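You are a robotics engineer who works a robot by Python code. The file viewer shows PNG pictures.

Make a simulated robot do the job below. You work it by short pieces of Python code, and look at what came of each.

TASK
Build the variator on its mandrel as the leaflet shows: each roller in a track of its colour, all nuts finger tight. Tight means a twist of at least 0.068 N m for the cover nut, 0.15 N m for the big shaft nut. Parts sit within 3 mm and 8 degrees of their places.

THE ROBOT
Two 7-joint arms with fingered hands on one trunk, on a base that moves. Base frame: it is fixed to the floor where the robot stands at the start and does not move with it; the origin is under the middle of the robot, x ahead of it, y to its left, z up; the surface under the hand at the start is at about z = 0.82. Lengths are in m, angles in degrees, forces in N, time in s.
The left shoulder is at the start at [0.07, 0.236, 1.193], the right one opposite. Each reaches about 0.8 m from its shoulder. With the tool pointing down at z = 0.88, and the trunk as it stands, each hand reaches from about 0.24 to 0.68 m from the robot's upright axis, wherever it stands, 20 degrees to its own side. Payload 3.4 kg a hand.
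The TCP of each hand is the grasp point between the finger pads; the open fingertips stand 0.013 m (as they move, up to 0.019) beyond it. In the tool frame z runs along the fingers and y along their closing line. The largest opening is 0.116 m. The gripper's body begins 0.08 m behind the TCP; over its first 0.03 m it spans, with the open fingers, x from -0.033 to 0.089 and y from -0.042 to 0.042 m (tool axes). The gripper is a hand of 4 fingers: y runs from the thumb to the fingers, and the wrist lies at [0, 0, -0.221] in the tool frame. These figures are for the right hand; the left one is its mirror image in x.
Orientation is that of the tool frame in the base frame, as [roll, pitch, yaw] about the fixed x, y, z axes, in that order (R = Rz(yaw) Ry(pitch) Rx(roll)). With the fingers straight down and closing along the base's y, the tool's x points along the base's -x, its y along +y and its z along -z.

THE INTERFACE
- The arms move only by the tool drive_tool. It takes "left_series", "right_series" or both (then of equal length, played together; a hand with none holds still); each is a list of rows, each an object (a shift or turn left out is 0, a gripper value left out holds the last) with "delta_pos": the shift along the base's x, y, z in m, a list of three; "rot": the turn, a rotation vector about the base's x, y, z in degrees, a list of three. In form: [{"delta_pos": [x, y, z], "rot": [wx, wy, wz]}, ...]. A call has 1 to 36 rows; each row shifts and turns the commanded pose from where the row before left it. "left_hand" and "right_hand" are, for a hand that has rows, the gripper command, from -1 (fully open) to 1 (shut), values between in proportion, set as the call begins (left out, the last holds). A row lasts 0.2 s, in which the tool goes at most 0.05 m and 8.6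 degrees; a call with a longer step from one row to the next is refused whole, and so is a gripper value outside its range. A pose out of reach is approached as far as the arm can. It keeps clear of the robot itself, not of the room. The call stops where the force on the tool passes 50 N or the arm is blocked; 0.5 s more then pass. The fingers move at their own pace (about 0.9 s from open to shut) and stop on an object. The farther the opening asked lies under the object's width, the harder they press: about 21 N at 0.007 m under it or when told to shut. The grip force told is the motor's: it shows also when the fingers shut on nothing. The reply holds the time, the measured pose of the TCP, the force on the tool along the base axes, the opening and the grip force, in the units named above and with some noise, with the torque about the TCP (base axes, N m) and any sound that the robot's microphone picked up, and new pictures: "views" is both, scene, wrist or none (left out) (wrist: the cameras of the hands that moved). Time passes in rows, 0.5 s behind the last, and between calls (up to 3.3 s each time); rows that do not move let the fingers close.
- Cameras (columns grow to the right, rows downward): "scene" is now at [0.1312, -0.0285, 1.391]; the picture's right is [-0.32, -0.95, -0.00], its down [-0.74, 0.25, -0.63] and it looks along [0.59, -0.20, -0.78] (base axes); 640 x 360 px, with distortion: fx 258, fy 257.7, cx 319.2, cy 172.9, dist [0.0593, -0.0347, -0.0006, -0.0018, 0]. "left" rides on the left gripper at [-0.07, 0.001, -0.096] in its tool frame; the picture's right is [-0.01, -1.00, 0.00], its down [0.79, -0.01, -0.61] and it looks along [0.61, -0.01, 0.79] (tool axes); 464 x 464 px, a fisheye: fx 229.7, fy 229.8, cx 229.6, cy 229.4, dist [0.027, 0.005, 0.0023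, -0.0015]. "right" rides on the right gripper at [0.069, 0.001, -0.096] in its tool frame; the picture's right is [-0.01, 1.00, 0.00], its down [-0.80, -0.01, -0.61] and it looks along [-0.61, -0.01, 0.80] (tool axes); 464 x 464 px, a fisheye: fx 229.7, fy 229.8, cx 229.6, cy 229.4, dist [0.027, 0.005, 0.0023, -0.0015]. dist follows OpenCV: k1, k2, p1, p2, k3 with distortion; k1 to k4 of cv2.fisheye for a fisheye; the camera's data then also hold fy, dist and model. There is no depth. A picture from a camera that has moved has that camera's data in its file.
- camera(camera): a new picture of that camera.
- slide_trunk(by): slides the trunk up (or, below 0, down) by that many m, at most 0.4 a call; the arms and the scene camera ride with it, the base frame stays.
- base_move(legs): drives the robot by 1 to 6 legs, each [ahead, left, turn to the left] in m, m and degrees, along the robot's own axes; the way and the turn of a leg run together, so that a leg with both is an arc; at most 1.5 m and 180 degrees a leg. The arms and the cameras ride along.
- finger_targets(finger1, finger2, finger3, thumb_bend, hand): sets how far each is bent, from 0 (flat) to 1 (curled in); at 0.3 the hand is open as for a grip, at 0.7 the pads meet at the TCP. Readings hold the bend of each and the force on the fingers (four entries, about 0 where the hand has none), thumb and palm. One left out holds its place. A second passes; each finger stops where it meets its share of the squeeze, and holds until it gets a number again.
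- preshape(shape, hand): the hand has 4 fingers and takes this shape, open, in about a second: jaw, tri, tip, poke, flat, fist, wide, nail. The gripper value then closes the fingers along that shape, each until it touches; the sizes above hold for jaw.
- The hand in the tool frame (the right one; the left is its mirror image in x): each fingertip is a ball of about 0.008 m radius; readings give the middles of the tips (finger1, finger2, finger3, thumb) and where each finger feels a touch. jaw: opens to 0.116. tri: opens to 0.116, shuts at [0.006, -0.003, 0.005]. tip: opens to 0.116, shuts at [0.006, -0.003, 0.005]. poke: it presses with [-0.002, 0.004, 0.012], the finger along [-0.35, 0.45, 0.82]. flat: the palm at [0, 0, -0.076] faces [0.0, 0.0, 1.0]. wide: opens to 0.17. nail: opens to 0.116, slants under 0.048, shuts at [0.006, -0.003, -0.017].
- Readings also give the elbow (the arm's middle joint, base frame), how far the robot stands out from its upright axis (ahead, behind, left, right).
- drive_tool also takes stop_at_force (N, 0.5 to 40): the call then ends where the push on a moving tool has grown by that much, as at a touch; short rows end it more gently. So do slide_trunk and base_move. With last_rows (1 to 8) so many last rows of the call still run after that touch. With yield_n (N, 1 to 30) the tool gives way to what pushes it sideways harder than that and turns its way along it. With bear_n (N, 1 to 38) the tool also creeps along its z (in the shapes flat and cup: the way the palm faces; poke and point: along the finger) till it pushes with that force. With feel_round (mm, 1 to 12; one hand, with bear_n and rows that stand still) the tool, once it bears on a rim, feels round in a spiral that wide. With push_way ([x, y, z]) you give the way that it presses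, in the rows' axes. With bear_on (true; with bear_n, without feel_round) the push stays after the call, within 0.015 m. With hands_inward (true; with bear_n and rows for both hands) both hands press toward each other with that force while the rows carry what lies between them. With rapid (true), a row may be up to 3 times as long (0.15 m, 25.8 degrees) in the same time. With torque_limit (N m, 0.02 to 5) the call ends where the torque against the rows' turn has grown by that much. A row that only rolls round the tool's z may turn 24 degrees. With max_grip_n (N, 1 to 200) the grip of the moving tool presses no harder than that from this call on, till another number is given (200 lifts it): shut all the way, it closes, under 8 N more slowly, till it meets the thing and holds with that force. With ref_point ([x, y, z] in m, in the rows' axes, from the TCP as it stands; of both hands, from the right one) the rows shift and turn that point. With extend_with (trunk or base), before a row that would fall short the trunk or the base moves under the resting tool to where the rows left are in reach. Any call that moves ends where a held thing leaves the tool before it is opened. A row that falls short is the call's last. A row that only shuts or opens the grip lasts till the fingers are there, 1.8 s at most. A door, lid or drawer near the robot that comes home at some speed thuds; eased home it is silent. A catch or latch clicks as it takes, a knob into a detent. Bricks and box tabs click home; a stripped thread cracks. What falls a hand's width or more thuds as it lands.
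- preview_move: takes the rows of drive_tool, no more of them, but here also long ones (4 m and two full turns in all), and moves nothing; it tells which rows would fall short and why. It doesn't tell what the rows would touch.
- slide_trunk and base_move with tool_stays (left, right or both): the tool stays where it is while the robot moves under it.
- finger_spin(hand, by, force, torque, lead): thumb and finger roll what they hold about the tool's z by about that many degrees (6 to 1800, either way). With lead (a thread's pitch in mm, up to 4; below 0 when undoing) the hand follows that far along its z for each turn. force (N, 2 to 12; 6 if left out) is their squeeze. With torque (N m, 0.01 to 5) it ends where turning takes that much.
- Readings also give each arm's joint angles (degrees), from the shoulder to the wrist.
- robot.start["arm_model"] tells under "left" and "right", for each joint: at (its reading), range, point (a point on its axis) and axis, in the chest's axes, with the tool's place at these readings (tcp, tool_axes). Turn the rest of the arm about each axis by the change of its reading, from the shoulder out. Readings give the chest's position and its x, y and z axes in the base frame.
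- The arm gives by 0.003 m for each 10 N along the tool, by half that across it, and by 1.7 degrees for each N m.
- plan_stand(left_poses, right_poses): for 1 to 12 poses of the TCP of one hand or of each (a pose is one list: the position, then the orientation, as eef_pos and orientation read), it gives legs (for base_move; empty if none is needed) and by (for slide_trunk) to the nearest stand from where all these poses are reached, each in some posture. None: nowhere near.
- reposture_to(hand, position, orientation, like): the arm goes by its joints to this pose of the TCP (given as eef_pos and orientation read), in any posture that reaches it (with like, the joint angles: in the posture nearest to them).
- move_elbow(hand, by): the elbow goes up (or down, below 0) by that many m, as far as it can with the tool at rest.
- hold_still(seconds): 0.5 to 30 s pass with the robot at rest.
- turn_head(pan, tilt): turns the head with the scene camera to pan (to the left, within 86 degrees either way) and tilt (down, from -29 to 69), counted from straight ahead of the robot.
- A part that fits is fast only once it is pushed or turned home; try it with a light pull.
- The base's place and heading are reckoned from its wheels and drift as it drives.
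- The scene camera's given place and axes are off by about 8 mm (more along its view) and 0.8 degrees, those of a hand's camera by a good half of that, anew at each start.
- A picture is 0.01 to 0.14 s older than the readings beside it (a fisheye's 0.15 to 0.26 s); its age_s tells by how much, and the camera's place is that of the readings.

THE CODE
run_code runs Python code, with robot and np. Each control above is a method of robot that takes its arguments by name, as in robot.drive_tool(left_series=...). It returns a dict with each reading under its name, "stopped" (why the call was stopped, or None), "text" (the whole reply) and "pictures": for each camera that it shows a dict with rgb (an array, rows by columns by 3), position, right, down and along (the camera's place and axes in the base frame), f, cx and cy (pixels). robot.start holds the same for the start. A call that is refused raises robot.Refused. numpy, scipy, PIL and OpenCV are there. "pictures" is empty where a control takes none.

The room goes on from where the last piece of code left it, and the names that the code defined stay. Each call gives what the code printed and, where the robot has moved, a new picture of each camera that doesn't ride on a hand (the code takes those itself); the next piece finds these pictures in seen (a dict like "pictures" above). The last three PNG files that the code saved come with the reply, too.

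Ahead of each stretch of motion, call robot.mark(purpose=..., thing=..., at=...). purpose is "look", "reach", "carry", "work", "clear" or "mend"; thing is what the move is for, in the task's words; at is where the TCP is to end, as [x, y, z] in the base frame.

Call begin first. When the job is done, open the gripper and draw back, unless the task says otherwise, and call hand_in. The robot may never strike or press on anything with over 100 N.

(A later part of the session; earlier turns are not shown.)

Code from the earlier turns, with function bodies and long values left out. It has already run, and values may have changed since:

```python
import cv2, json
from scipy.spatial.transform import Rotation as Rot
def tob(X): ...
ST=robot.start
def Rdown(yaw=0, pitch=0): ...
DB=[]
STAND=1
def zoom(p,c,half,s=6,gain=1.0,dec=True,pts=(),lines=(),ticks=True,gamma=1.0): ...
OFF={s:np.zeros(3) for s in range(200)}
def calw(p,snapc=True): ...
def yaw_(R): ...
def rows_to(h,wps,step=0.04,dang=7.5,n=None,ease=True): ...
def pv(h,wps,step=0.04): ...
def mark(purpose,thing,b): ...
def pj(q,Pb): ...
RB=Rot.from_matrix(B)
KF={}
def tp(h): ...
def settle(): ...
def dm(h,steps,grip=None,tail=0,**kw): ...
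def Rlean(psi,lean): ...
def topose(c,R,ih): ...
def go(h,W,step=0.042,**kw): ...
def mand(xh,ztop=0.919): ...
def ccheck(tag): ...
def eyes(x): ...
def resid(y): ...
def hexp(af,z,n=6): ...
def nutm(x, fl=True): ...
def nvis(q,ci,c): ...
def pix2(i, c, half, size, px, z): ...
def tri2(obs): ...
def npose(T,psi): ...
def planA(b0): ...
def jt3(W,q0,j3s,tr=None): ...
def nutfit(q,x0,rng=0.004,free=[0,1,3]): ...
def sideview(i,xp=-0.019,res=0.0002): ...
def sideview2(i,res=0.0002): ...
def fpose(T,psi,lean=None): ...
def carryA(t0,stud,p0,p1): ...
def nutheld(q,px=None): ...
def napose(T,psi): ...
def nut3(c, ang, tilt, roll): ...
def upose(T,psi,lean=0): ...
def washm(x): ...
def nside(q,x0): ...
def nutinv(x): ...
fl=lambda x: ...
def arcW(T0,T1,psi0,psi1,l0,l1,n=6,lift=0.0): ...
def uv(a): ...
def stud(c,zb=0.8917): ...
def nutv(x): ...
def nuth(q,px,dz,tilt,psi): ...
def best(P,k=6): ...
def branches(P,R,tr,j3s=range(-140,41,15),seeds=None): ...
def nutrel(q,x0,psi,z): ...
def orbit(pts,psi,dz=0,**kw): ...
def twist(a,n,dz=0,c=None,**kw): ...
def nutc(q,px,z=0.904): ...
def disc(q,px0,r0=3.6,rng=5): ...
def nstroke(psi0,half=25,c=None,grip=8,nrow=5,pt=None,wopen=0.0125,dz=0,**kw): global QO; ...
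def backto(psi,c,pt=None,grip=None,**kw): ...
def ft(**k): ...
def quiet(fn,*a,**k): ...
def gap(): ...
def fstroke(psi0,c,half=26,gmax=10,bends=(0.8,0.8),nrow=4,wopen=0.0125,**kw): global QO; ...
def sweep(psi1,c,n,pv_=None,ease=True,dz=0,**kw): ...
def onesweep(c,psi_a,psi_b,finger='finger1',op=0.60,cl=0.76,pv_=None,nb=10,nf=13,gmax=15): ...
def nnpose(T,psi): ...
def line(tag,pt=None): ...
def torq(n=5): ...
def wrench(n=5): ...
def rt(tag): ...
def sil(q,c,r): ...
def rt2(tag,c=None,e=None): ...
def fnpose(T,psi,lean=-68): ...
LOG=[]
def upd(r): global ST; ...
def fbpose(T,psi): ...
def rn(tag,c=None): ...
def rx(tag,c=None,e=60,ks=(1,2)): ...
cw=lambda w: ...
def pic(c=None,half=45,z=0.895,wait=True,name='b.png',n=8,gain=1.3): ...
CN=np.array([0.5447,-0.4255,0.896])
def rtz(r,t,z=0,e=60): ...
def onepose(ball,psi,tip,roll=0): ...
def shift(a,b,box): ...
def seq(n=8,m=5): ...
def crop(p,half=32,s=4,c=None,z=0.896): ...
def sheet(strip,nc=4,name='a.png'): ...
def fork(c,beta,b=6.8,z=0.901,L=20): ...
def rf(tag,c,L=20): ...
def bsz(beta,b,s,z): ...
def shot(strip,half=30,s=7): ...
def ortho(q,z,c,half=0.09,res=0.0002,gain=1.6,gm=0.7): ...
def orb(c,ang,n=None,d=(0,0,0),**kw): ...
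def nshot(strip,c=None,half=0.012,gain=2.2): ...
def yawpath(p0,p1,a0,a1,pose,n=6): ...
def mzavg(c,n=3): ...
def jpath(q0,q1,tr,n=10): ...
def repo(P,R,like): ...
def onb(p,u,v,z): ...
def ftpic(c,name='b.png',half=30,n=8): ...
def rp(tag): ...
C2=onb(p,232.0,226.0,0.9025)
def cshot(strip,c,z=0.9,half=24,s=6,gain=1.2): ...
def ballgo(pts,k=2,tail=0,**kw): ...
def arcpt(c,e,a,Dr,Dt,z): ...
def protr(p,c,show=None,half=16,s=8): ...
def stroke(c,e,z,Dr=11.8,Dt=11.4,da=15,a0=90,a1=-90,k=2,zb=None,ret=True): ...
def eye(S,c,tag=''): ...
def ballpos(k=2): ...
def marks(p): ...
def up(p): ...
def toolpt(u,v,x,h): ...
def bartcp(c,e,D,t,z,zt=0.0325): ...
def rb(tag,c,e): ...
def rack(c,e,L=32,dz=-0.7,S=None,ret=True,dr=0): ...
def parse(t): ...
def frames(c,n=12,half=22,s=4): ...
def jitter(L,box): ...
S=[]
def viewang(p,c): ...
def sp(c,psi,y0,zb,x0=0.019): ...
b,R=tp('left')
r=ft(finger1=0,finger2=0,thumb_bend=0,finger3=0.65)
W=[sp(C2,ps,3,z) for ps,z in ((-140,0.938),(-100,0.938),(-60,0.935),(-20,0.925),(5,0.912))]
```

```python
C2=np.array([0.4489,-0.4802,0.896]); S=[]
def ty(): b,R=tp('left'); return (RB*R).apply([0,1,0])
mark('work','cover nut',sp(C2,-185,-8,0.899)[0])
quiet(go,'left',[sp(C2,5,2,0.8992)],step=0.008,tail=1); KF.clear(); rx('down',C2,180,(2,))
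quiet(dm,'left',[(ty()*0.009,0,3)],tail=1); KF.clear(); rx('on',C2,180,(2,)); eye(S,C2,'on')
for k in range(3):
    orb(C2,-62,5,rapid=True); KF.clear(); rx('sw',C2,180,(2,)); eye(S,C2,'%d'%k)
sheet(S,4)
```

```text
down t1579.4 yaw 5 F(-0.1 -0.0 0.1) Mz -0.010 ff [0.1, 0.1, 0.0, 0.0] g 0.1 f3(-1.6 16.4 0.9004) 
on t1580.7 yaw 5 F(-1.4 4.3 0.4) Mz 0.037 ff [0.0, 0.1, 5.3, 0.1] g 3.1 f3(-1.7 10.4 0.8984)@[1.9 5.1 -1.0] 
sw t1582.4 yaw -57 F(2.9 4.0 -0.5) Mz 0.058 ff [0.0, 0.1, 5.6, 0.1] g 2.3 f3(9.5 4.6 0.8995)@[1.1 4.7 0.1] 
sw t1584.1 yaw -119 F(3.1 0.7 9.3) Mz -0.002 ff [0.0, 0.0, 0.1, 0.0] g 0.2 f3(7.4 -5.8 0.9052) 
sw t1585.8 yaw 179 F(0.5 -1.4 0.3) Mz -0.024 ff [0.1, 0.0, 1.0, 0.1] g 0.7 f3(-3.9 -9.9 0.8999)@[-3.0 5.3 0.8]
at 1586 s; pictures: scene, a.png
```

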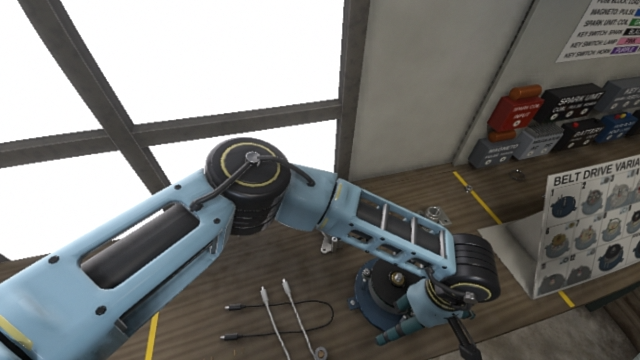

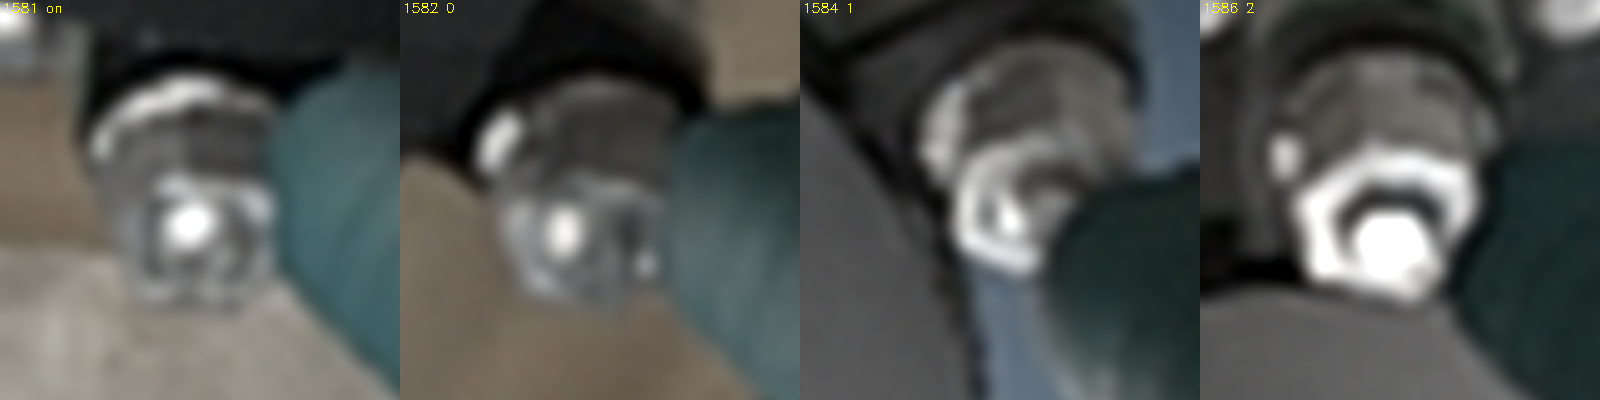

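```python
CMD={}
def cmd_init():
    b,R=tp('left'); CMD['P']=b.copy(); CMD['R']=R
def cmd_go(W,tail=0,grip=None,**kw):
    """one row per pose, as steps from the tracked aim"""
    st=[]
    for P,R in W:
        dR=(RB*R)*(RB*CMD['R']).inv(); st.append((np.asarray(P)-CMD['P'],np.degrees(dR.as_rotvec()),1)); CMD['P']=np.asarray(P).copy(); CMD['R']=R
    r=quiet(dm,'left',st,grip,tail=tail,**kw); KF.clear(); return r
def ease(a,b,n):
    w=np.ones(n); w[0]=w[-1]=0.5; return a+(b-a)*np.cumsum(w)/w.sum()
quiet(dm,'left',[(-ty()*0.010,0,2)],tail=3,max_grip_n=6); KF.clear(); settle(); cmd_init(); rx('off',C2,180,(2,)); print(yaw_(CMD['R']),np.round(CMD['P']-sp(C2,yaw_(CMD['R']),3,0.8992)[0],4),ST['left_bend'])
def wind(c,ps0,ps1,z,yf=4,n=11):
    return cmd_go([sp(c,ps0,yf,z+0.001)]+[sp(c,ps,yf,z+0.001) for ps in ease(ps0,ps1,n)],rapid=True)
def turn(c,ps0,ps1,z,e,S,yon=-7,parts=2,n=7):
    cmd_go([sp(c,ps0,y,z) for y in (0,-3,yon)],tail=1); rx('on',c,e,(2,))
    A=np.linspace(ps0,ps1,parts+1)
    for k in range(parts):
        cmd_go([sp(c,ps,yon,z) for ps in ease(A[k],A[k+1],n)],rapid=True); rx('sw',c,e,(2,)); eye(S,c)
S=[]
wind(C2,-181,2,0.8990); turn(C2,2,-178,0.8990,180,S,parts=3,n=5); sheet(S,3)
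```

```text
off t1587.5 yaw 179 F(0.1 0.3 0.2) Mz -0.005 ff [0.1, 0.1, 0.1, 0.0] g 0.0 f3(-3.5 -19.2 0.8990) 
179.0641003314319 [ 0.0039  0.0007 -0.0006] [0.02, 0.0, 0.65, 0.0]
on t1591.6 yaw 2 F(0.2 2.0 0.6) Mz -0.017 ff [0.0, 0.0, 1.9, 0.0] g 1.2 f3(-0.3 9.7 0.9000)@[1.1 5.8 0.6] 
sw t1593.2 yaw -58 F(0.9 1.3 0.5) Mz -0.013 ff [0.0, 0.0, 2.4, 0.0] g 1.1 f3(9.2 7.0 0.8993)@[0.1 6.8 0.1] 
sw t1594.8 yaw -118 F(1.5 0.2 0.2) Mz 0.020 ff [0.0, 0.0, 2.7, 0.1] g 1.0 f3(11.6 -4.8 0.8987)@[1.9 6.8 1.6] 
sw t1596.4 yaw -178 F(0.2 -1.3 0.4) Mz 0.003 ff [0.0, 0.1, 1.6, 0.0] g 0.8 f3(0.7 -10.0 0.8987)@[0.4 5.4 0.2]
at 1596 s; pictures: scene, a.png
```

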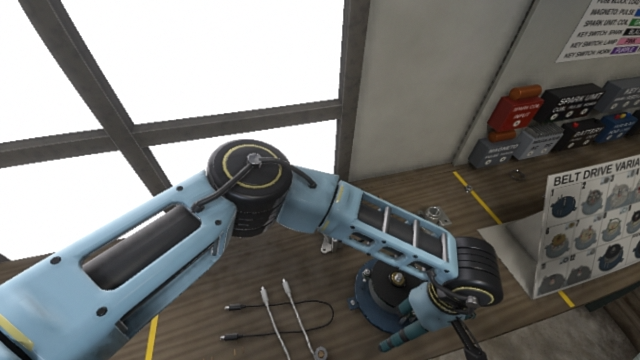

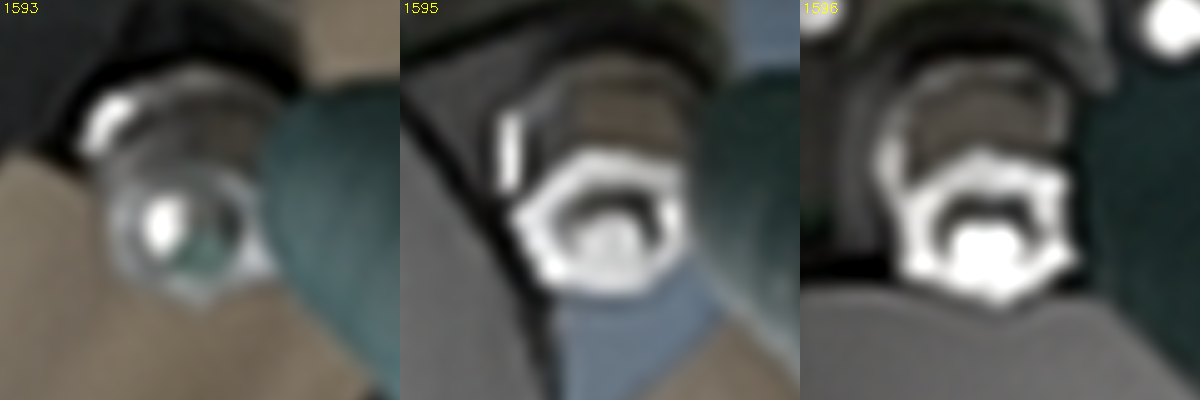

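```python
S=[]
for z in (0.8988,0.8985,0.8982):
    wind(C2,-178,2,z); turn(C2,2,-180,z,180,S,parts=1,n=14)
sheet(S,3)
```

```text
on t1600.9 yaw 2 F(0.1 3.1 1.4) Mz -0.048 ff [0.1, 0.0, 2.8, 0.0] g 1.6 f3(-0.7 12.1 0.9001)@[1.4 7.1 0.9] 
sw t1604.4 yaw 180 F(0.3 -1.1 -1.2) Mz 0.007 ff [0.0, 0.1, 1.6, 0.1] g 0.6 f3(1.3 -11.2 0.8986)@[1.4 6.1 0.1] 
on t1608.5 yaw 2 F(-0.8 2.2 0.3) Mz 0.006 ff [0.0, 0.0, 2.1, 0.0] g 0.8 f3(0.4 10.9 0.8994)@[0.2 7.2 -0.9] 
sw t1611.8 yaw -180 F(-0.3 -1.3 -0.3) Mz 0.038 ff [0.0, 0.0, 1.1, 0.1] g 0.9 f3(-0.5 -11.7 0.8997)@[-2.0 7.4 0.0] 
on t1616.2 yaw 2 F(0.1 2.2 0.7) Mz -0.011 ff [0.1, 0.1, 2.4, 0.0] g 1.2 f3(0.5 11.2 0.8991)@[-1.5 6.7 0.1] 
sw t1619.6 yaw 180 F(0.7 -2.1 1.4) Mz -0.053 ff [0.0, 0.1, 1.9, 0.0] g 0.8 f3(-1.8 -10.8 0.8976)@[-0.4 7.3 -0.2]
at 1620 s; pictures: scene, a.png
```

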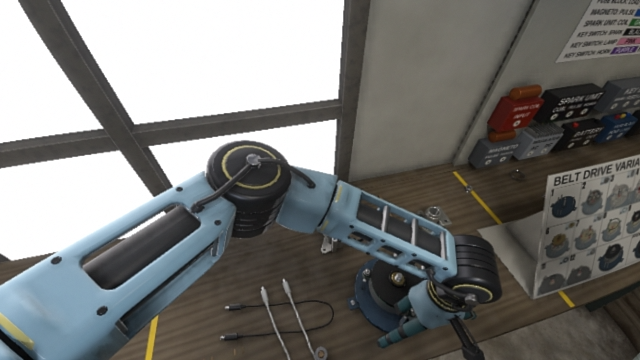

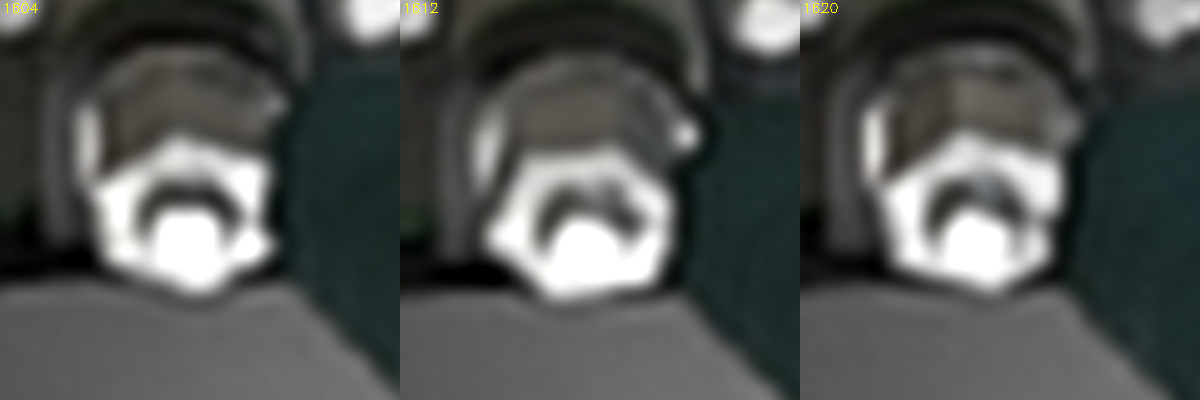

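```python
S=[]
for z in (0.8981,0.8979):
    wind(C2,-180,2,z); turn(C2,2,-180,z,180,S,yon=-8,parts=3,n=5)
sheet(S,3)
```

```text
on t1623.8 yaw 2 F(0.6 2.1 0.5) Mz 0.026 ff [0.1, 0.0, 2.2, 0.1] g 1.4 f3(-0.5 10.6 0.8991)@[1.5 7.1 -0.4] 
sw t1625.6 yaw -59 F(1.1 1.0 -0.3) Mz -0.010 ff [0.1, 0.0, 2.2, 0.0] g 1.1 f3(11.2 7.1 0.8994)@[-0.7 7.4 0.3] 
sw t1627.3 yaw -119 F(3.2 1.1 0.0) Mz -0.026 ff [0.0, 0.0, 2.9, 0.0] g 1.5 f3(11.0 -4.9 0.8989)@[1.8 5.1 -0.2] 
sw t1629.0 yaw -180 F(-0.3 -0.6 -0.3) Mz 0.051 ff [0.0, 0.1, 0.9, 0.0] g 0.2 f3(-0.2 -11.6 0.8985)@[0.6 7.0 0.2] 
on t1633.1 yaw 2 F(1.7 1.7 1.8) Mz 0.011 ff [0.1, 0.0, 0.1, 0.1] g 0.0 f3(-0.3 10.0 0.8982) 
sw t1635.3 yaw -59 F(0.6 1.1 0.8) Mz 0.004 ff [0.0, 0.1, 0.1, 0.1] g 0.4 f3(8.4 6.3 0.8982) 
sw t1637.4 yaw -119 F(2.6 -0.2 2.5) Mz 0.015 ff [0.0, 0.0, 0.3, 0.1] g 0.3 f3(8.5 -5.0 0.8987) 
sw t1639.0 yaw 180 F(0.5 -0.9 -0.7) Mz -0.030 ff [0.0, 0.0, 0.0, 0.0] g 0.4 f3(-2.0 -9.0 0.8977)
at 1639 s; pictures: scene, a.png
```

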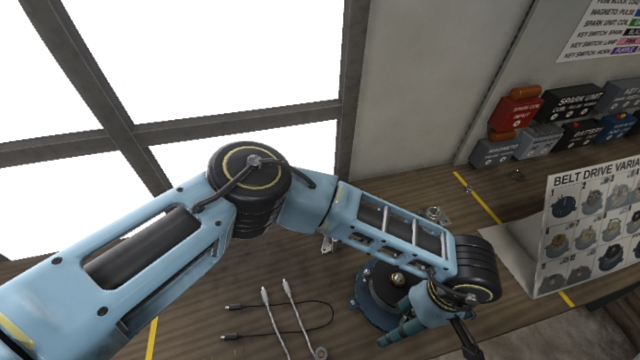

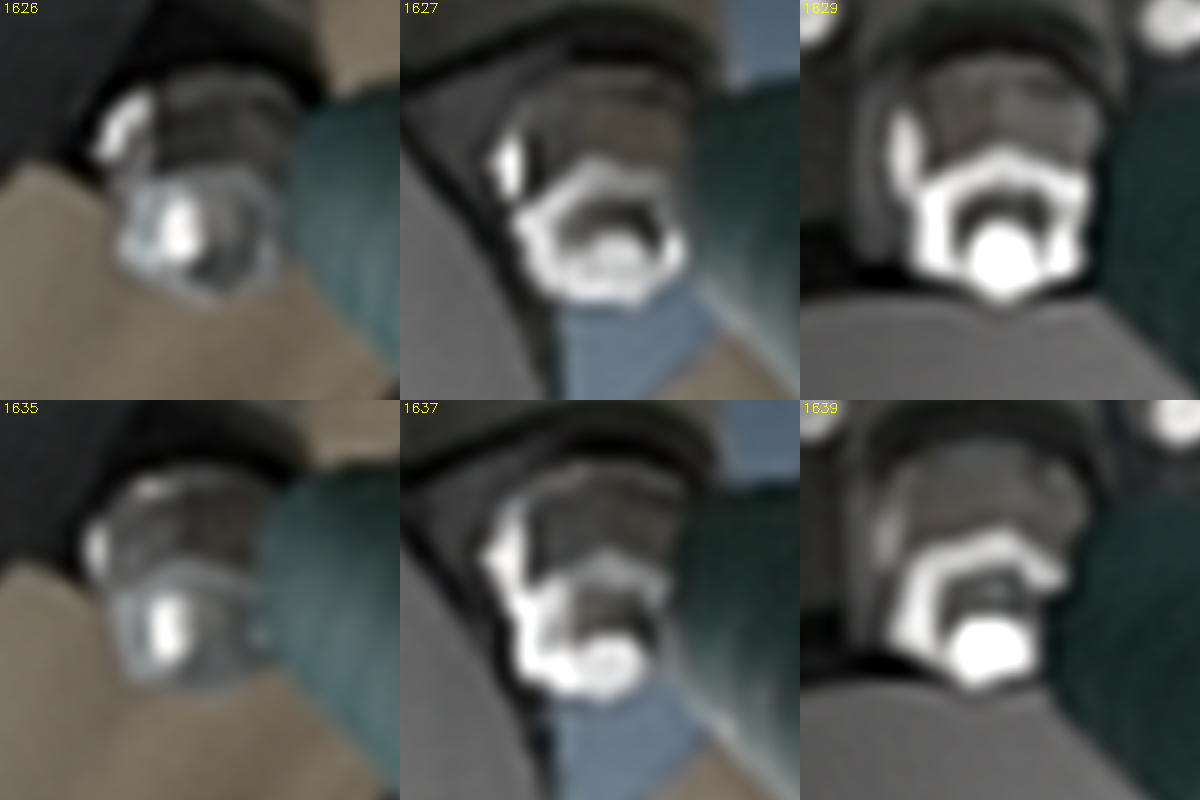

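```python
S=[]
for z in (0.8990,0.8989):
    wind(C2,-180,0,z); turn(C2,0,-180,z,180,S,yon=-7,parts=3,n=5)
sheet(S,3)
```

```text
on t1646.9 yaw -0 F(-0.5 2.0 0.5) Mz -0.046 ff [0.0, 0.0, 1.7, 0.0] g 0.6 f3(-2.8 11.1 0.8979)@[1.7 5.8 -0.3] 
sw t1648.5 yaw -60 F(1.0 2.2 0.1) Mz -0.009 ff [0.0, 0.1, 2.4, 0.1] g 1.6 f3(10.8 6.0 0.9020)@[1.4 6.2 2.5] 
sw t1650.1 yaw -120 F(2.4 0.7 0.1) Mz 0.023 ff [0.0, 0.0, 2.2, 0.0] g 1.0 f3(12.7 -6.2 0.8983)@[1.9 7.3 0.9] 
sw t1652.7 yaw -180 F(-0.5 -2.0 -0.2) Mz -0.022 ff [0.0, 0.1, 1.4, 0.1] g 1.0 f3(-0.8 -10.0 0.8990)@[-1.9 6.1 1.2] 
on t1656.7 yaw -0 F(0.1 1.4 1.4) Mz 0.034 ff [0.1, 0.1, 1.5, 0.0] g 0.3 f3(-0.6 11.8 0.9001)@[1.2 7.1 0.9] 
sw t1658.4 yaw -60 F(-0.1 3.1 1.9) Mz 0.062 ff [0.0, 0.0, 0.0, 0.0] g 0.1 f3(7.8 7.9 0.8987) 
sw t1660.6 yaw -120 F(2.2 -0.8 1.2) Mz -0.057 ff [0.0, 0.1, 1.7, 0.0] g 0.4 f3(7.8 -3.7 0.8977)@[0.7 2.5 0.1] 
sw t1662.2 yaw 180 F(0.6 -1.7 0.3) Mz -0.055 ff [0.0, 0.0, 0.8, 0.1] g 0.3 f3(-1.9 -8.1 0.9003)@[0.5 3.6 1.6]
at 1662 s; pictures: scene, a.png
```

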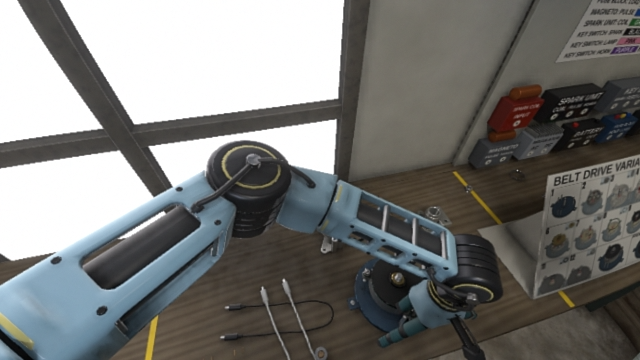

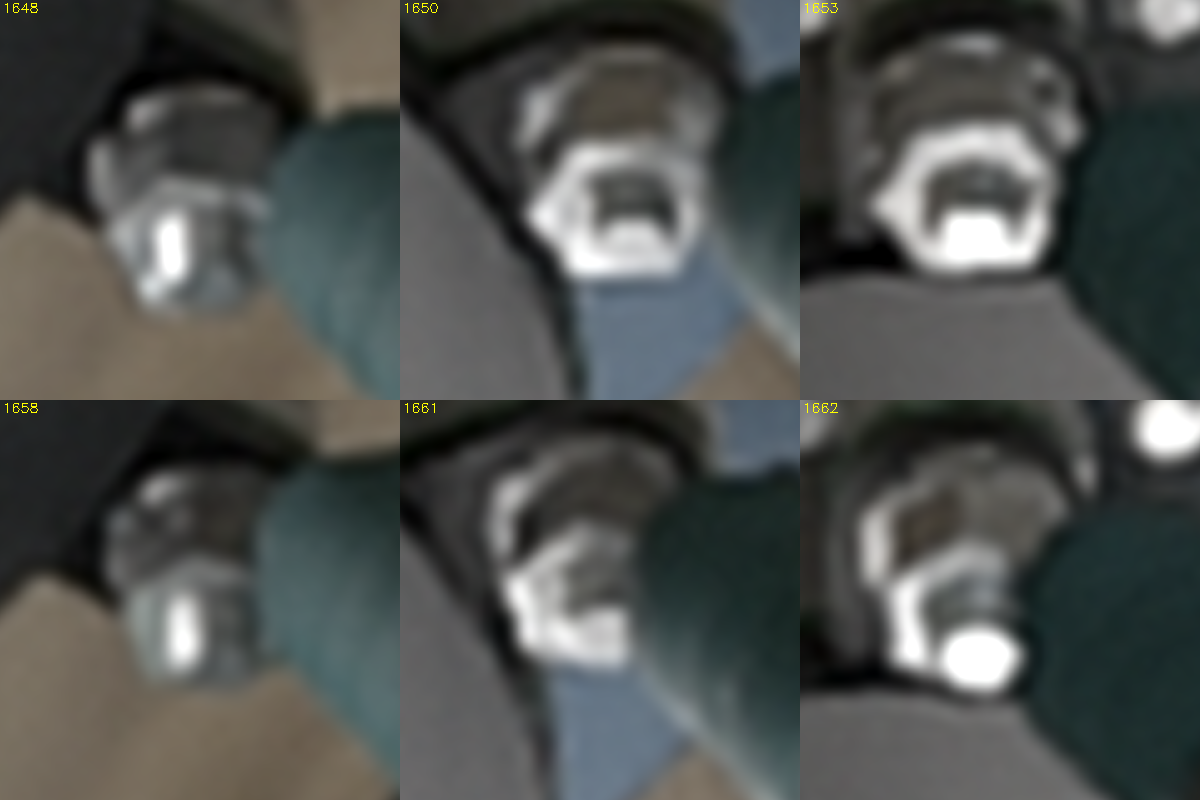

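```python
cmd_go([sp(C2,-180,4,0.900)],tail=2); rx('off',C2,180,(2,)); S=[]; eye(S,C2,'free'); sheet(S,1)
Ls=[parse(s if isinstance(s,str) else s['text']) for s in LOG]
for d in Ls:
    if d.get('t',0)>1400 or 'left_moment' not in d: continue
    F=np.array(d.get('left_mean force',d['left_contact_force'])); ff=d['left_finger forces']
    if np.linalg.norm(F)<1.6 and max(ff)<1: continue
    R=Rot.from_euler('xyz',d['left_orientation'],degrees=True); T=np.array(d['left_fingertips']); tc=d.get('left_touch'); tc=tc if isinstance(tc,list) else [None]*4
    print('%.0f'%d['t'],d['left_shape'][:2],'S' if max(ff)>0.6 else 'U','%.1f'%max(ff),'g%.0f'%d['left_gripper_force'],np.round(tob(F)).astype(int).tolist(),'z%.3f'%d['left_eef_pos'][2],[np.round((np.array(tc[k])-T[k])*1e3).astype(int).tolist() for k in range(4) if tc[k] is not None])
```

```text
2, 13] z0.879 [[-2, -4, 8], [-3, 3, 7]]
1058 na S 3.8 g16 [4, 5, 16] z0.880 [[-3, 2, 7]]
1059 na S 10.0 g8 [6, 4, 23] z0.880 [[-4, 4, 7]]
1060 na U 0.1 g0 [1, 1, 7] z0.884 []
1062 na U 0.1 g0 [0, 1, 10] z0.877 []
1067 na U 0.1 g6 [3, 4, 10] z0.882 []
1068 na S 1.8 g6 [3, 5, 11] z0.876 [[3, -5, 6], [2, 3, 5]]
1069 na U 0.1 g6 [-1, -10, 2] z0.873 []
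1070 na S 1.3 g6 [-1, -7, 7] z0.876 [[3, 5, 6]]
1073 na U 0.1 g6 [-2, -7, 7] z0.876 []
1074 na U 0.1 g6 [-2, -7, 7] z0.876 []
1074 na U 0.1 g6 [-2, -7, 7] z0.876 []
1085 na S 3.0 g4 [3, 7, 6] z0.874 [[3, -2, 8], [4, 4, 8]]
1085 na U 0.1 g3 [4, 8, 7] z0.874 []
1089 na U 0.0 g3 [4, 9, 7] z0.874 []
1090 na S 3.3 g2 [4, 8, 7] z0.874 [[3, -3, 8], [3, 4, 8]]
1090 na S 3.2 g3 [4, 9, 7] z0.874 [[2, -3, 7], [4, 5, 8]]
1091 na S 3.2 g2 [3, 9, 7] z0.874 [[3, -3, 8], [4, 5, 8]]
1092 na U 0.1 g4 [4, 9, 7] z0.874 []
1092 na U 0.1 g3 [4, 9, 7] z0.874 []
1092 na S 3.1 g3 [4, 8, 7] z0.874 [[3, -3, 9], [4, 4, 9]]
1093 na S 3.2 g3 [4, 8, 7] z0.874 [[4, -2, 8], [3, 4, 8]]
1094 na U 0.1 g2 [4, 9, 7] z0.874 []
1094 na U 0.0 g3 [4, 8, 7] z0.874 []
1097 na U 0.0 g0 [1, 2, 1] z0.876 []
1104 ti S 4.7 g4 [0, 0, 0] z0.921 [[-2, -6, 0], [-1, 5, 0]]
1104 ti S 4.9 g4 [-1, 0, -1] z0.921 [[-2, -6, 1], [-1, 6, -1]]
1109 ti S 1.1 g0 [1, 0, 0] z0.921 [[1, 7, 0]]
1110 ti S 1.7 g0 [1, 0, -1] z0.922 [[2, 7, -1]]
1111 ti S 2.5 g0 [2, -1, 0] z0.921 [[1, 6, 0]]
1112 ti S 3.3 g0 [2, -2, -1] z0.922 [[2, 6, 0]]
1113 ti S 4.7 g0 [4, -3, 0] z0.922 [[2, 6, 0]]
1114 ti S 6.3 g0 [6, -3, 2] z0.922 [[1, 5, 0]]
1115 ti S 6.9 g0 [6, -4, -2] z0.923 [[1, 5, 0]]
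1116 ti S 7.7 g0 [7, -3, -3] z0.923 [[2, 5, -1]]
1117 ti S 7.0 g0 [7, -3, -2] z0.924 [[0, 5, 2]]
1118 ti S 6.8 g0 [7, -2, 0] z0.925 [[0, 5, 3]]
1119 ti S 6.4 g0 [6, -2, 2] z0.927 [[1, 3, 2]]
1120 ti S 5.4 g0 [6, -2, 1] z0.928 [[1, 4, 3]]
1122 ti S 5.6 g0 [2, -1, 3] z0.929 [[0, 1, 8]]
1123 ti S 3.9 g0 [0, 0, 3] z0.932 [[1, 3, 7]]
1135 ti U 0.1 g0 [2, 0, 0] z0.903 []
1136 ti U 0.1 g0 [2, 1, 1] z0.904 []
1142 ti U 0.1 g0 [1, 1, 1] z0.900 []
1143 ti U 0.1 g0 [1, 2, 0] z0.900 []
1143 ti U 0.1 g0 [2, 3, 1] z0.900 []
1160 fi U 0.1 g0 [1, 1, 1] z0.901 []
1161 fi U 0.2 g0 [1, 1, 1] z0.901 []
1162 fi U 0.1 g0 [2, 1, 2] z0.900 []
1162 fi U 0.1 g0 [1, 1, 2] z0.900 []
1167 fi U 0.1 g0 [1, 1, 2] z0.901 []
1168 fi U 0.3 g0 [3, 1, 3] z0.902 []
1168 fi U 0.2 g0 [3, 1, 1] z0.903 []
1169 fi U 0.3 g0 [3, 1, 3] z0.904 []
1170 fi U 0.2 g0 [2, 2, 5] z0.905 []
1170 fi U 0.1 g0 [2, 2, 7] z0.904 []
1171 fi U 0.5 g0 [2, 3, 7] z0.905 [[2, -6, 4]]
1172 fi U 0.2 g0 [2, 3, 8] z0.905 []
1172 fi U 0.1 g0 [2, 3, 8] z0.905 []
1172 fi U 0.2 g0 [2, 3, 7] z0.904 []
1173 fi U 0.2 g0 [2, 3, 7] z0.904 []
1174 fi U 0.1 g0 [2, 3, 6] z0.905 []
1174 fi U 0.1 g0 [2, 3, 6] z0.904 []
1175 fi U 0.1 g0 [2, 2, 6] z0.904 []
1175 fi U 0.1 g0 [2, 3, 6] z0.904 []
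1176 fi U 0.1 g0 [2, 2, 4] z0.904 []
1176 fi U 0.0 g0 [2, 1, 1] z0.904 []
1177 fi U 0.2 g0 [2, 1, 1] z0.904 []
1178 fi U 0.1 g0 [2, 1, 1] z0.904 []
1179 fi U 0.1 g0 [3, 1, 1] z0.904 []
1179 fi U 0.1 g0 [2, 1, 1] z0.904 []
1180 fi U 0.2 g0 [3, 1, 1] z0.904 []
1181 fi U 0.2 g0 [2, 1, 1] z0.904 []
1182 fi U 0.2 g0 [2, 1, 1] z0.904 []
1182 fi U 0.2 g0 [2, 1, 1] z0.904 []
1190 fi U 0.1 g0 [1, 1, 1] z0.903 []
1190 fi U 0.1 g0 [2, 1, 2] z0.902 []
1191 fi U 0.1 g0 [3, 2, 4] z0.901 []
1192 fi U 0.1 g0 [4, 2, 5] z0.900 []
1193 fi S 1.8 g1 [5, 3, 5] z0.901 [[1, -3, 1]]
1194 fi U 0.1 g0 [4, 3, 4] z0.901 []
1196 fi U 0.1 g0 [5, 3, 5] z0.901 []
1197 fi U 0.1 g0 [5, 3, 5] z0.901 []
1199 fi S 1.5 g1 [5, 2, 6] z0.899 [[1, -4, -1]]
1200 fi U 0.1 g0 [15, -7, 5] z0.899 []
1212 na U 0.3 g10 [-1, 3, 3] z0.893 []
1214 na U 0.4 g0 [-1, 2, 2] z0.892 [[-4, 3, 8]]
1215 na U 0.2 g0 [-3, 5, 1] z0.891 []
1217 na U 0.1 g6 [-3, 9, 8] z0.891 []
1219 na S 1.7 g12 [-1, 8, 13] z0.892 [[-3, 4, 8]]
1220 na S 8.4 g12 [-1, 8, 12] z0.891 [[-3, 3, 7]]
1221 na S 5.9 g12 [-1, 8, 11] z0.890 [[0, 2, 8]]
1222 na S 4.9 g12 [-1, 7, 12] z0.889 [[-2, 4, 7]]
1223 na U 0.4 g5 [3, 7, 15] z0.893 [[-2, 4, 7]]
1225 na U 0.5 g5 [3, 7, 14] z0.891 [[-2, 5, 4]]
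1226 na U 0.1 g0 [0, -1, 2] z0.895 []
1241 ti U 0.1 g0 [0, -1, 1] z0.899 []
1242 ti U 0.1 g0 [-2, -1, 2] z0.899 []
1243 ti U 0.1 g0 [-3, -1, 3] z0.900 []
1244 ti U 0.1 g0 [-3, -1, 4] z0.900 []
1250 ti U 0.1 g4 [-1, 0, 2] z0.904 []
1250 ti S 1.0 g4 [-2, 0, 4] z0.905 [[0, -4, 0], [1, 4, -1]]
1263 na U 0.1 g20 [1, 1, 2] z0.891 []
1264 na S 3.1 g21 [1, 1, 4] z0.889 [[-2, -3, 8]]
1266 na S 6.1 g21 [2, 1, 6] z0.889 [[-1, -4, 8]]
1267 na S 0.9 g5 [-1, -1, 10] z0.890 [[-2, 5, 5]]
1268 na S 2.0 g5 [-1, 0, 10] z0.886 [[-2, 5, 5]]
1269 na U 0.4 g5 [-1, -1, 10] z0.887 [[-2, 5, 4]]
1269 na S 3.4 g6 [1, 1, 14] z0.885 [[0, 5, 7]]
1271 na S 11.5 g15 [1, 3, 17] z0.884 [[-2, 3, 7]]
1272 na U 0.6 g5 [-1, 1, 19] z0.884 [[-3, 4, 4]]
1273 na U 0.1 g0 [0, -1, 5] z0.883 []
1275 na U 0.1 g6 [0, 0, 6] z0.884 []
1276 na U 0.4 g9 [0, 2, 9] z0.885 [[0, -4, 6]]
1277 na U 0.1 g12 [2, 3, 12] z0.884 []
1278 na U 0.2 g15 [1, 2, 12] z0.884 []
1280 na U 0.1 g9 [3, 4, 17] z0.885 []
1281 na U 0.3 g12 [3, 5, 17] z0.882 []
1282 na S 11.2 g12 [3, 4, 16] z0.881 [[-1, -4, 8], [1, 4, 8]]
1284 na S 2.3 g13 [3, 4, 17] z0.880 [[-3, -4, 8]]
1285 na S 4.0 g12 [2, 4, 20] z0.879 [[-2, -3, 7]]
1286 na S 3.2 g12 [3, 4, 22] z0.879 [[-1, -3, 7]]
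1288 na S 16.0 g12 [2, 5, 24] z0.878 [[-1, -5, 6], [1, 5, 8]]
1289 na S 3.7 g12 [2, 5, 24] z0.878 [[-1, -4, 7]]
1290 na S 16.3 g12 [2, 5, 25] z0.878 [[1, -5, 7], [1, 4, 7]]
1291 na S 5.4 g12 [2, 5, 25] z0.878 [[0, -4, 7]]
1292 na S 6.6 g12 [2, 5, 24] z0.878 [[-1, -4, 7]]
1293 na S 7.7 g12 [2, 5, 24] z0.878 [[1, -4, 8]]
1295 na S 19.9 g12 [3, 8, 26] z0.878 [[1, -5, 8]]
1296 na S 16.3 g12 [5, 8, 28] z0.878 [[1, -4, 8]]
1298 na S 16.9 g12 [3, 6, 26] z0.880 [[0, -4, 7]]
1299 na S 15.2 g11 [2, 3, 26] z0.878 [[-1, -4, 7]]
1300 na S 17.0 g12 [0, 2, 26] z0.879 [[-1, -4, 8]]
1305 na U 0.1 g0 [1, 1, 2] z0.885 []
1306 na U 0.2 g0 [2, 3, 5] z0.881 []
1307 na U 0.1 g0 [1, 2, 6] z0.879 []
1308 na S 1.1 g0 [1, 4, 7] z0.878 [[4, -4, 8], [0, 4, 3]]
1308 na S 1.3 g0 [1, 5, 10] z0.876 [[4, -5, 7], [-1, 4, 7]]
1309 na U 0.1 g0 [1, 4, 14] z0.875 []
1310 na S 4.4 g0 [0, 2, 15] z0.874 [[1, -3, 6], [0, 4, 5]]
1312 na U 0.1 g8 [1, 3, 13] z0.873 []
1314 na U 0.1 g12 [4, 12, 14] z0.871 []
1315 na S 6.2 g18 [8, 21, 15] z0.871 [[4, 3, 8]]
1318 na U 0.1 g0 [4, 2, 2] z0.873 []
1324 na U 0.1 g0 [0, 1, 4] z0.889 []
1325 na U 0.1 g0 [0, 1, 5] z0.887 []
1326 na U 0.1 g0 [-1, 0, 7] z0.886 []
1326 na U 0.6 g0 [-1, 1, 10] z0.886 [[0, -2, 9], [4, -3, 7], [3, 4, 7], [0, 2, 10]]
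1327 na S 0.7 g0 [-1, 1, 12] z0.887 [[0, -2, 10], [3, -2, 7], [2, 2, 7], [0, 2, 9]]
1328 na U 0.1 g2 [-1, 1, 16] z0.884 []
1329 na U 0.1 g2 [-1, 1, 15] z0.884 []
1330 na U 0.1 g2 [0, 0, 15] z0.884 []
1332 na U 0.1 g2 [0, 0, 15] z0.884 []
1333 na U 0.1 g2 [0, 0, 18] z0.884 []
1334 na S 2.1 g4 [0, 1, 22] z0.883 [[-1, -2, 9], [-1, -2, 7], [-1, 2, 9], [0, 2, 9]]
1335 na U 0.1 g3 [0, 3, 28] z0.884 []
1336 na S 0.7 g3 [1, 3, 31] z0.885 [[0, -2, 2]]
1337 na U 0.1 g0 [-1, 3, 7] z0.887 []
1338 na U 0.4 g0 [-1, 3, 8] z0.886 [[-1, 1, 9]]
1339 na U 0.1 g0 [-1, 3, 10] z0.886 []
1339 na S 0.7 g0 [0, 4, 10] z0.886 [[-3, -2, 7], [1, 2, 10]]
1361 ti S 1.5 g0 [0, 0, 2] z0.848 [[6, -1, 4], [5, 0, 5]]
1362 ti S 3.8 g0 [1, 1, 6] z0.847 [[6, 0, 7], [5, -1, 7]]
1362 ti S 4.0 g0 [1, 1, 6] z0.847 [[5, 0, 7], [5, 0, 7]]
1364 ti S 8.5 g3 [1, -1, 7] z0.846 [[1, -4, 2], [3, 2, 4]]
1366 ti S 4.5 g3 [0, 0, 0] z0.868 [[0, -6, 1], [1, 6, 0]]
1367 ti S 4.5 g3 [0, 0, 0] z0.868 [[0, -6, 1], [1, 6, 1]]
1375 ti S 4.5 g2 [0, 0, 0] z0.916 [[0, -6, 0], [0, 6, 1]]
1382 ti S 4.6 g3 [0, 0, 0] z0.902 [[0, -7, 1], [0, 6, 0]]
1382 ti S 4.5 g3 [0, 0, 0] z0.902 [[0, -7, 1], [1, 7, 1]]
1387 ti S 4.5 g2 [1, 0, 0] z0.965 [[0, -7, 0], [1, 5, 0]]
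1395 ti S 4.4 g3 [1, 0, 0] z0.953 [[1, -6, 1], [0, 6, 0]]
1397 ti S 4.5 g3 [0, 0, 0] z0.946 [[0, -6, 0], [0, 5, 1]]
1397 ti S 4.4 g3 [0, 0, 0] z0.946 [[1, -7, 1], [0, 6, 0]]
1399 ti S 4.4 g3 [0, 0, 1] z0.930 [[1, -6, 1], [0, 6, 1]]
1400 ti S 4.5 g3 [0, 0, 0] z0.930 [[0, -6, 0], [0, 6, 0]]
at 1663 s; pictures: scene, a.png
```

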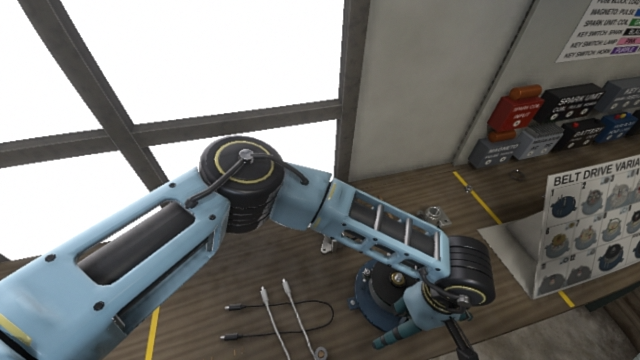

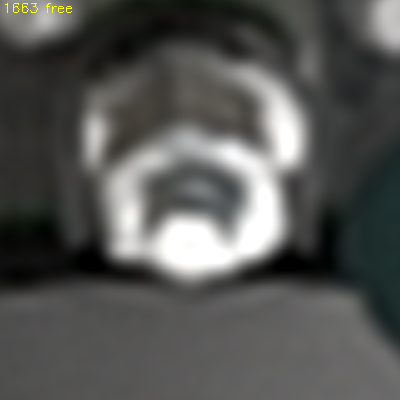

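```python
S=[]; z=0.8992
wind(C2,-180,-10,z); eye(S,C2,'free')
cmd_go([sp(C2,-10,y,z) for y in (1,-1,-3,-4.5,-5.5)],tail=1,max_grip_n=5); rx('on',C2,180,(2,)); eye(S,C2,'on')
A=[-10,-35,-60,-85,-110,-135,-160]
for k in range(6):
    cmd_go([sp(C2,ps,-5.5,z) for ps in np.linspace(A[k],A[k+1],4)[1:]]); rx('sw',C2,180,(2,)); eye(S,C2,'%d'%A[k+1])
sheet(S,4)
```

```text
on t1667.4 yaw -10 F(-0.3 1.5 0.6) Mz 0.019 ff [0.0, 0.0, 1.6, 0.0] g 0.7 f3(1.0 13.1 0.8987)@[2.0 6.1 -0.8] 
sw t1668.5 yaw -35 F(-0.3 2.0 0.4) Mz 0.022 ff [0.1, 0.1, 2.4, 0.0] g 1.3 f3(4.9 10.3 0.8992)@[1.8 5.1 1.5] 
sw t1669.7 yaw -60 F(-0.0 0.4 0.4) Mz 0.034 ff [0.1, 0.0, 1.3, 0.0] g 0.7 f3(10.2 7.0 0.8982)@[-0.5 5.7 -0.9] 
sw t1670.9 yaw -85 F(1.7 2.2 1.0) Mz -0.005 ff [0.1, 0.0, 2.2, 0.0] g 1.3 f3(10.4 4.1 0.8968)@[3.3 4.5 0.4] 
sw t1672.1 yaw -110 F(3.3 0.3 0.3) Mz -0.042 ff [0.0, 0.0, 1.8, 0.0] g 1.3 f3(11.9 -3.2 0.8983)@[-0.7 7.4 -0.1] 
sw t1673.3 yaw -135 F(1.3 -0.1 0.2) Mz 0.027 ff [0.1, 0.0, 1.5, 0.0] g 1.1 f3(7.6 -8.1 0.8996)@[0.2 5.6 0.8] 
sw t1674.6 yaw -160 F(0.4 -0.2 -0.4) Mz 0.012 ff [0.0, 0.1, 0.3, 0.1] g 0.3 f3(2.3 -10.7 0.9004)@[-1.8 8.1 1.1]
at 1675 s; pictures: scene, a.png
```

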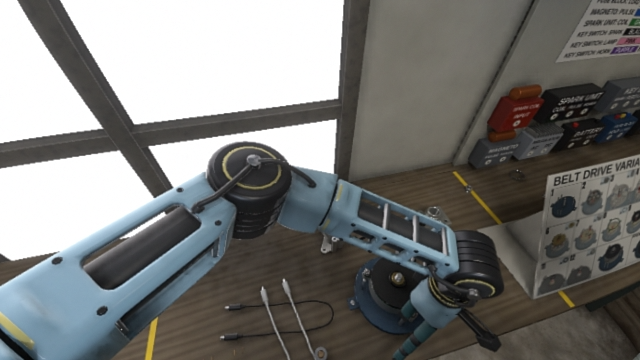

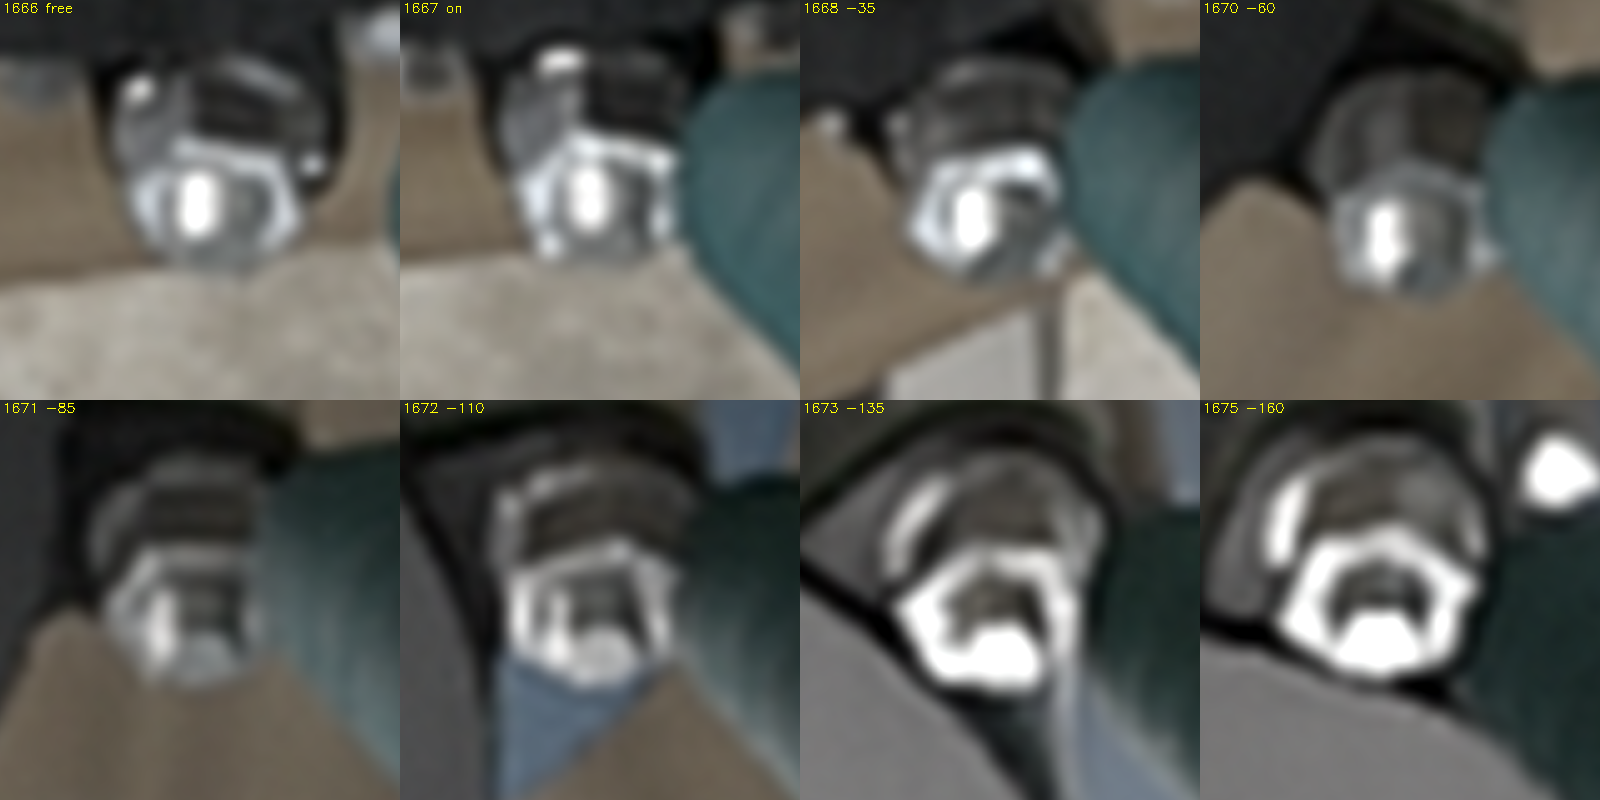

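```python
NC3=np.array([0.0142,-0.0171,0.0133])
def nl(c,A,D,lat,z,lean=-30):
    """finger 3's leading nail corner D mm from the stud toward azimuth A, lat mm to the clockwise side"""
    R=Rlean(A+180,lean); return topose(np.r_[c[:2],z]+bsz(A,D,-lat,0),R,NC3),R
P,R=nl(C2,281,5,2,0.8945); Q=RB*R; print(P,Q.apply([0,0,1]),Q.apply([1,0,0]),Q.apply([0,1,0]),'ball',(P+Q.apply([0.019,-0.0153,0.0047])-np.r_[C2[:2],0])*1e3)
W=[sp(C2,ps,4,z) for ps,z in ((-120,0.915),(-60,0.92),(0,0.92))]+[nl(C2,230,14,2,0.912,-12),nl(C2,281,12,2,0.905,-30),nl(C2,281,0,2,0.8945),nl(C2,240,0,2,0.8945)]
b,R=tp('left'); Ri=Rot.from_rotvec([0,0,-OFF[STAND][2]])
r=robot.preview_move(left_series=rows_to('left',W,0.1,20)[:36]); print(r['text'][:500])
jt3(W,ST['left_joint angles'],[ST['left_joint angles'][2]]*2)
```

```text
[ 0.43   -0.4832  0.9131] [-0.0954  0.4908 -0.866 ] [ 0.1652 -0.8501 -0.5   ] [-0.9816 -0.1908  0.    ] ball [ -1.1625 -13.9348 899.5478]
left hand would fall short: row 13, 14, 15, 16, 17 (row 13: the arm would meet the robot's body; short by 0.007 m and 22.0 degrees; no clear posture reaches the last pose from here; it does with the base -0.071 m ahead and -0.071 to the left; it does with the tool turned by [-11.0, 10.0, 0.0] degrees about the base axes; with extend_with the robot looks for a place from which the rows are in reach)
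left fingertips at the last pose, as now bent (base frame): [[0.248, -0.483, 0.93], [0.221, -0.505
[86, -15, -108, 78, -90, 72, -92] m 8 e 0.000 tcp [ 0.436 -0.495  0.92 ] wrist [ 0.436 -0.495  1.141] elb [ 0.55 -0.23  1.23]
[87, -14, -108, 75, -89, 72, -35] m 9 e 0.000 tcp [ 0.455 -0.499  0.925] wrist [ 0.455 -0.499  1.146] elb [ 0.55 -0.22  1.24]
[87, -10, -108, 79, -89, 72, 25] m 13 e 0.000 tcp [ 0.468 -0.484  0.925] wrist [ 0.468 -0.484  1.146] elb [ 0.56 -0.21  1.24]
[86, -20, -108, 76, -91, 84, 82] m 3 e 0.000 tcp [ 0.432 -0.47   0.928] wrist [ 0.403 -0.505  1.145] elb [ 0.53 -0.24  1.24]
[67, -51, -108, 4, -89, 107, 93] m -28 e 0.019 tcp [ 0.431 -0.49   0.924] wrist [ 0.452 -0.584  1.119] elb [ 0.41 -0.29  1.19]
[65, -51, -108, 4, -91, 105, 93] m -28 e 0.008 tcp [ 0.429 -0.478  0.913] wrist [ 0.45  -0.581  1.106] elb [ 0.41 -0.29  1.19]
[50, -70, -108, -23, -123, 93, 50] m -47 e 0.000 tcp [ 0.435 -0.466  0.913] wrist [ 0.38  -0.562  1.105] elb [ 0.29 -0.29  1.21]
at 1675 s; pictures: scene
```

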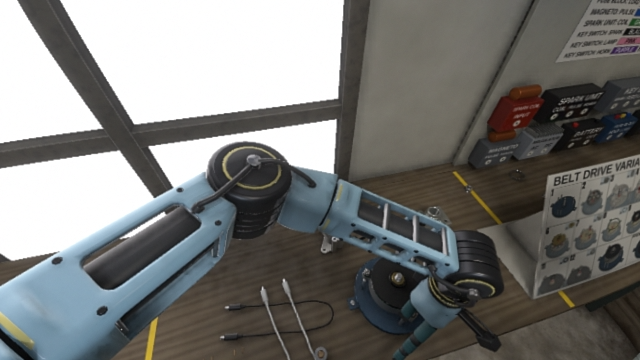

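```python
W=[sp(C2,-150,6,0.908),nl(C2,70,16,2,0.908,-12),nl(C2,101,12,2,0.902,-30),nl(C2,101,0,2,0.8945),nl(C2,130,0,2,0.8945),nl(C2,160,0,2,0.8945)]
r=robot.preview_move(left_series=rows_to('left',W,0.1,12)[:36]); print(r['text'][:400])
jt3(W,ST['left_joint angles'],[ST['left_joint angles'][2]]*2)
for P,R in W: print(np.round(P+(RB*R).apply([0.019,-0.0153,0.0047])-np.r_[C2[:2],0],4))
```

```text
every row is in reach
left fingertips at the last pose, as now bent (base frame): [[0.391, -0.487, 0.931], [0.364, -0.464, 0.915], [0.311, -0.565, 0.896], [0.292, -0.641, 0.93]]
[84, -14, -108, 81, -93, 72, -119] m 9 e 0.000 tcp [ 0.429 -0.485  0.913] wrist [ 0.429 -0.484  1.134] elb [ 0.55 -0.22  1.23]
[87, 0, -108, 91, -96, 60, -82] m 23 e 0.000 tcp [ 0.469 -0.482  0.924] wrist [ 0.484 -0.439  1.141] elb [ 0.59 -0.17  1.24]
[78, 11, -108, 111, -136, 58, -29] m 28 e 0.000 tcp [ 0.466 -0.47   0.921] wrist [ 0.445 -0.362  1.112] elb [ 0.61 -0.12  1.2 ]
[77, 9, -108, 108, -135, 57, -30] m 29 e 0.000 tcp [ 0.469 -0.482  0.913] wrist [ 0.448 -0.373  1.105] elb [ 0.61 -0.13  1.19]
[75, 1, -108, 107, -141, 76, 3] m 23 e 0.000 tcp [ 0.467 -0.472  0.913] wrist [ 0.396 -0.387  1.105] elb [ 0.59 -0.16  1.18]
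[74, -10, -108, 97, -134, 92, 30] m 13 e 0.000 tcp [ 0.461 -0.464  0.913] wrist [ 0.357 -0.426  1.105] elb [ 0.55 -0.21  1.18]
[-0.0106  0.0184  0.908 ]
[0.0113 0.0198 0.9154]
[-0.0002  0.0208  0.907 ]
[0.0021 0.009  0.8995]
[-0.0025  0.0089  0.8995]
[-0.0066  0.0065  0.8995]
at 1675 s; pictures: scene
```

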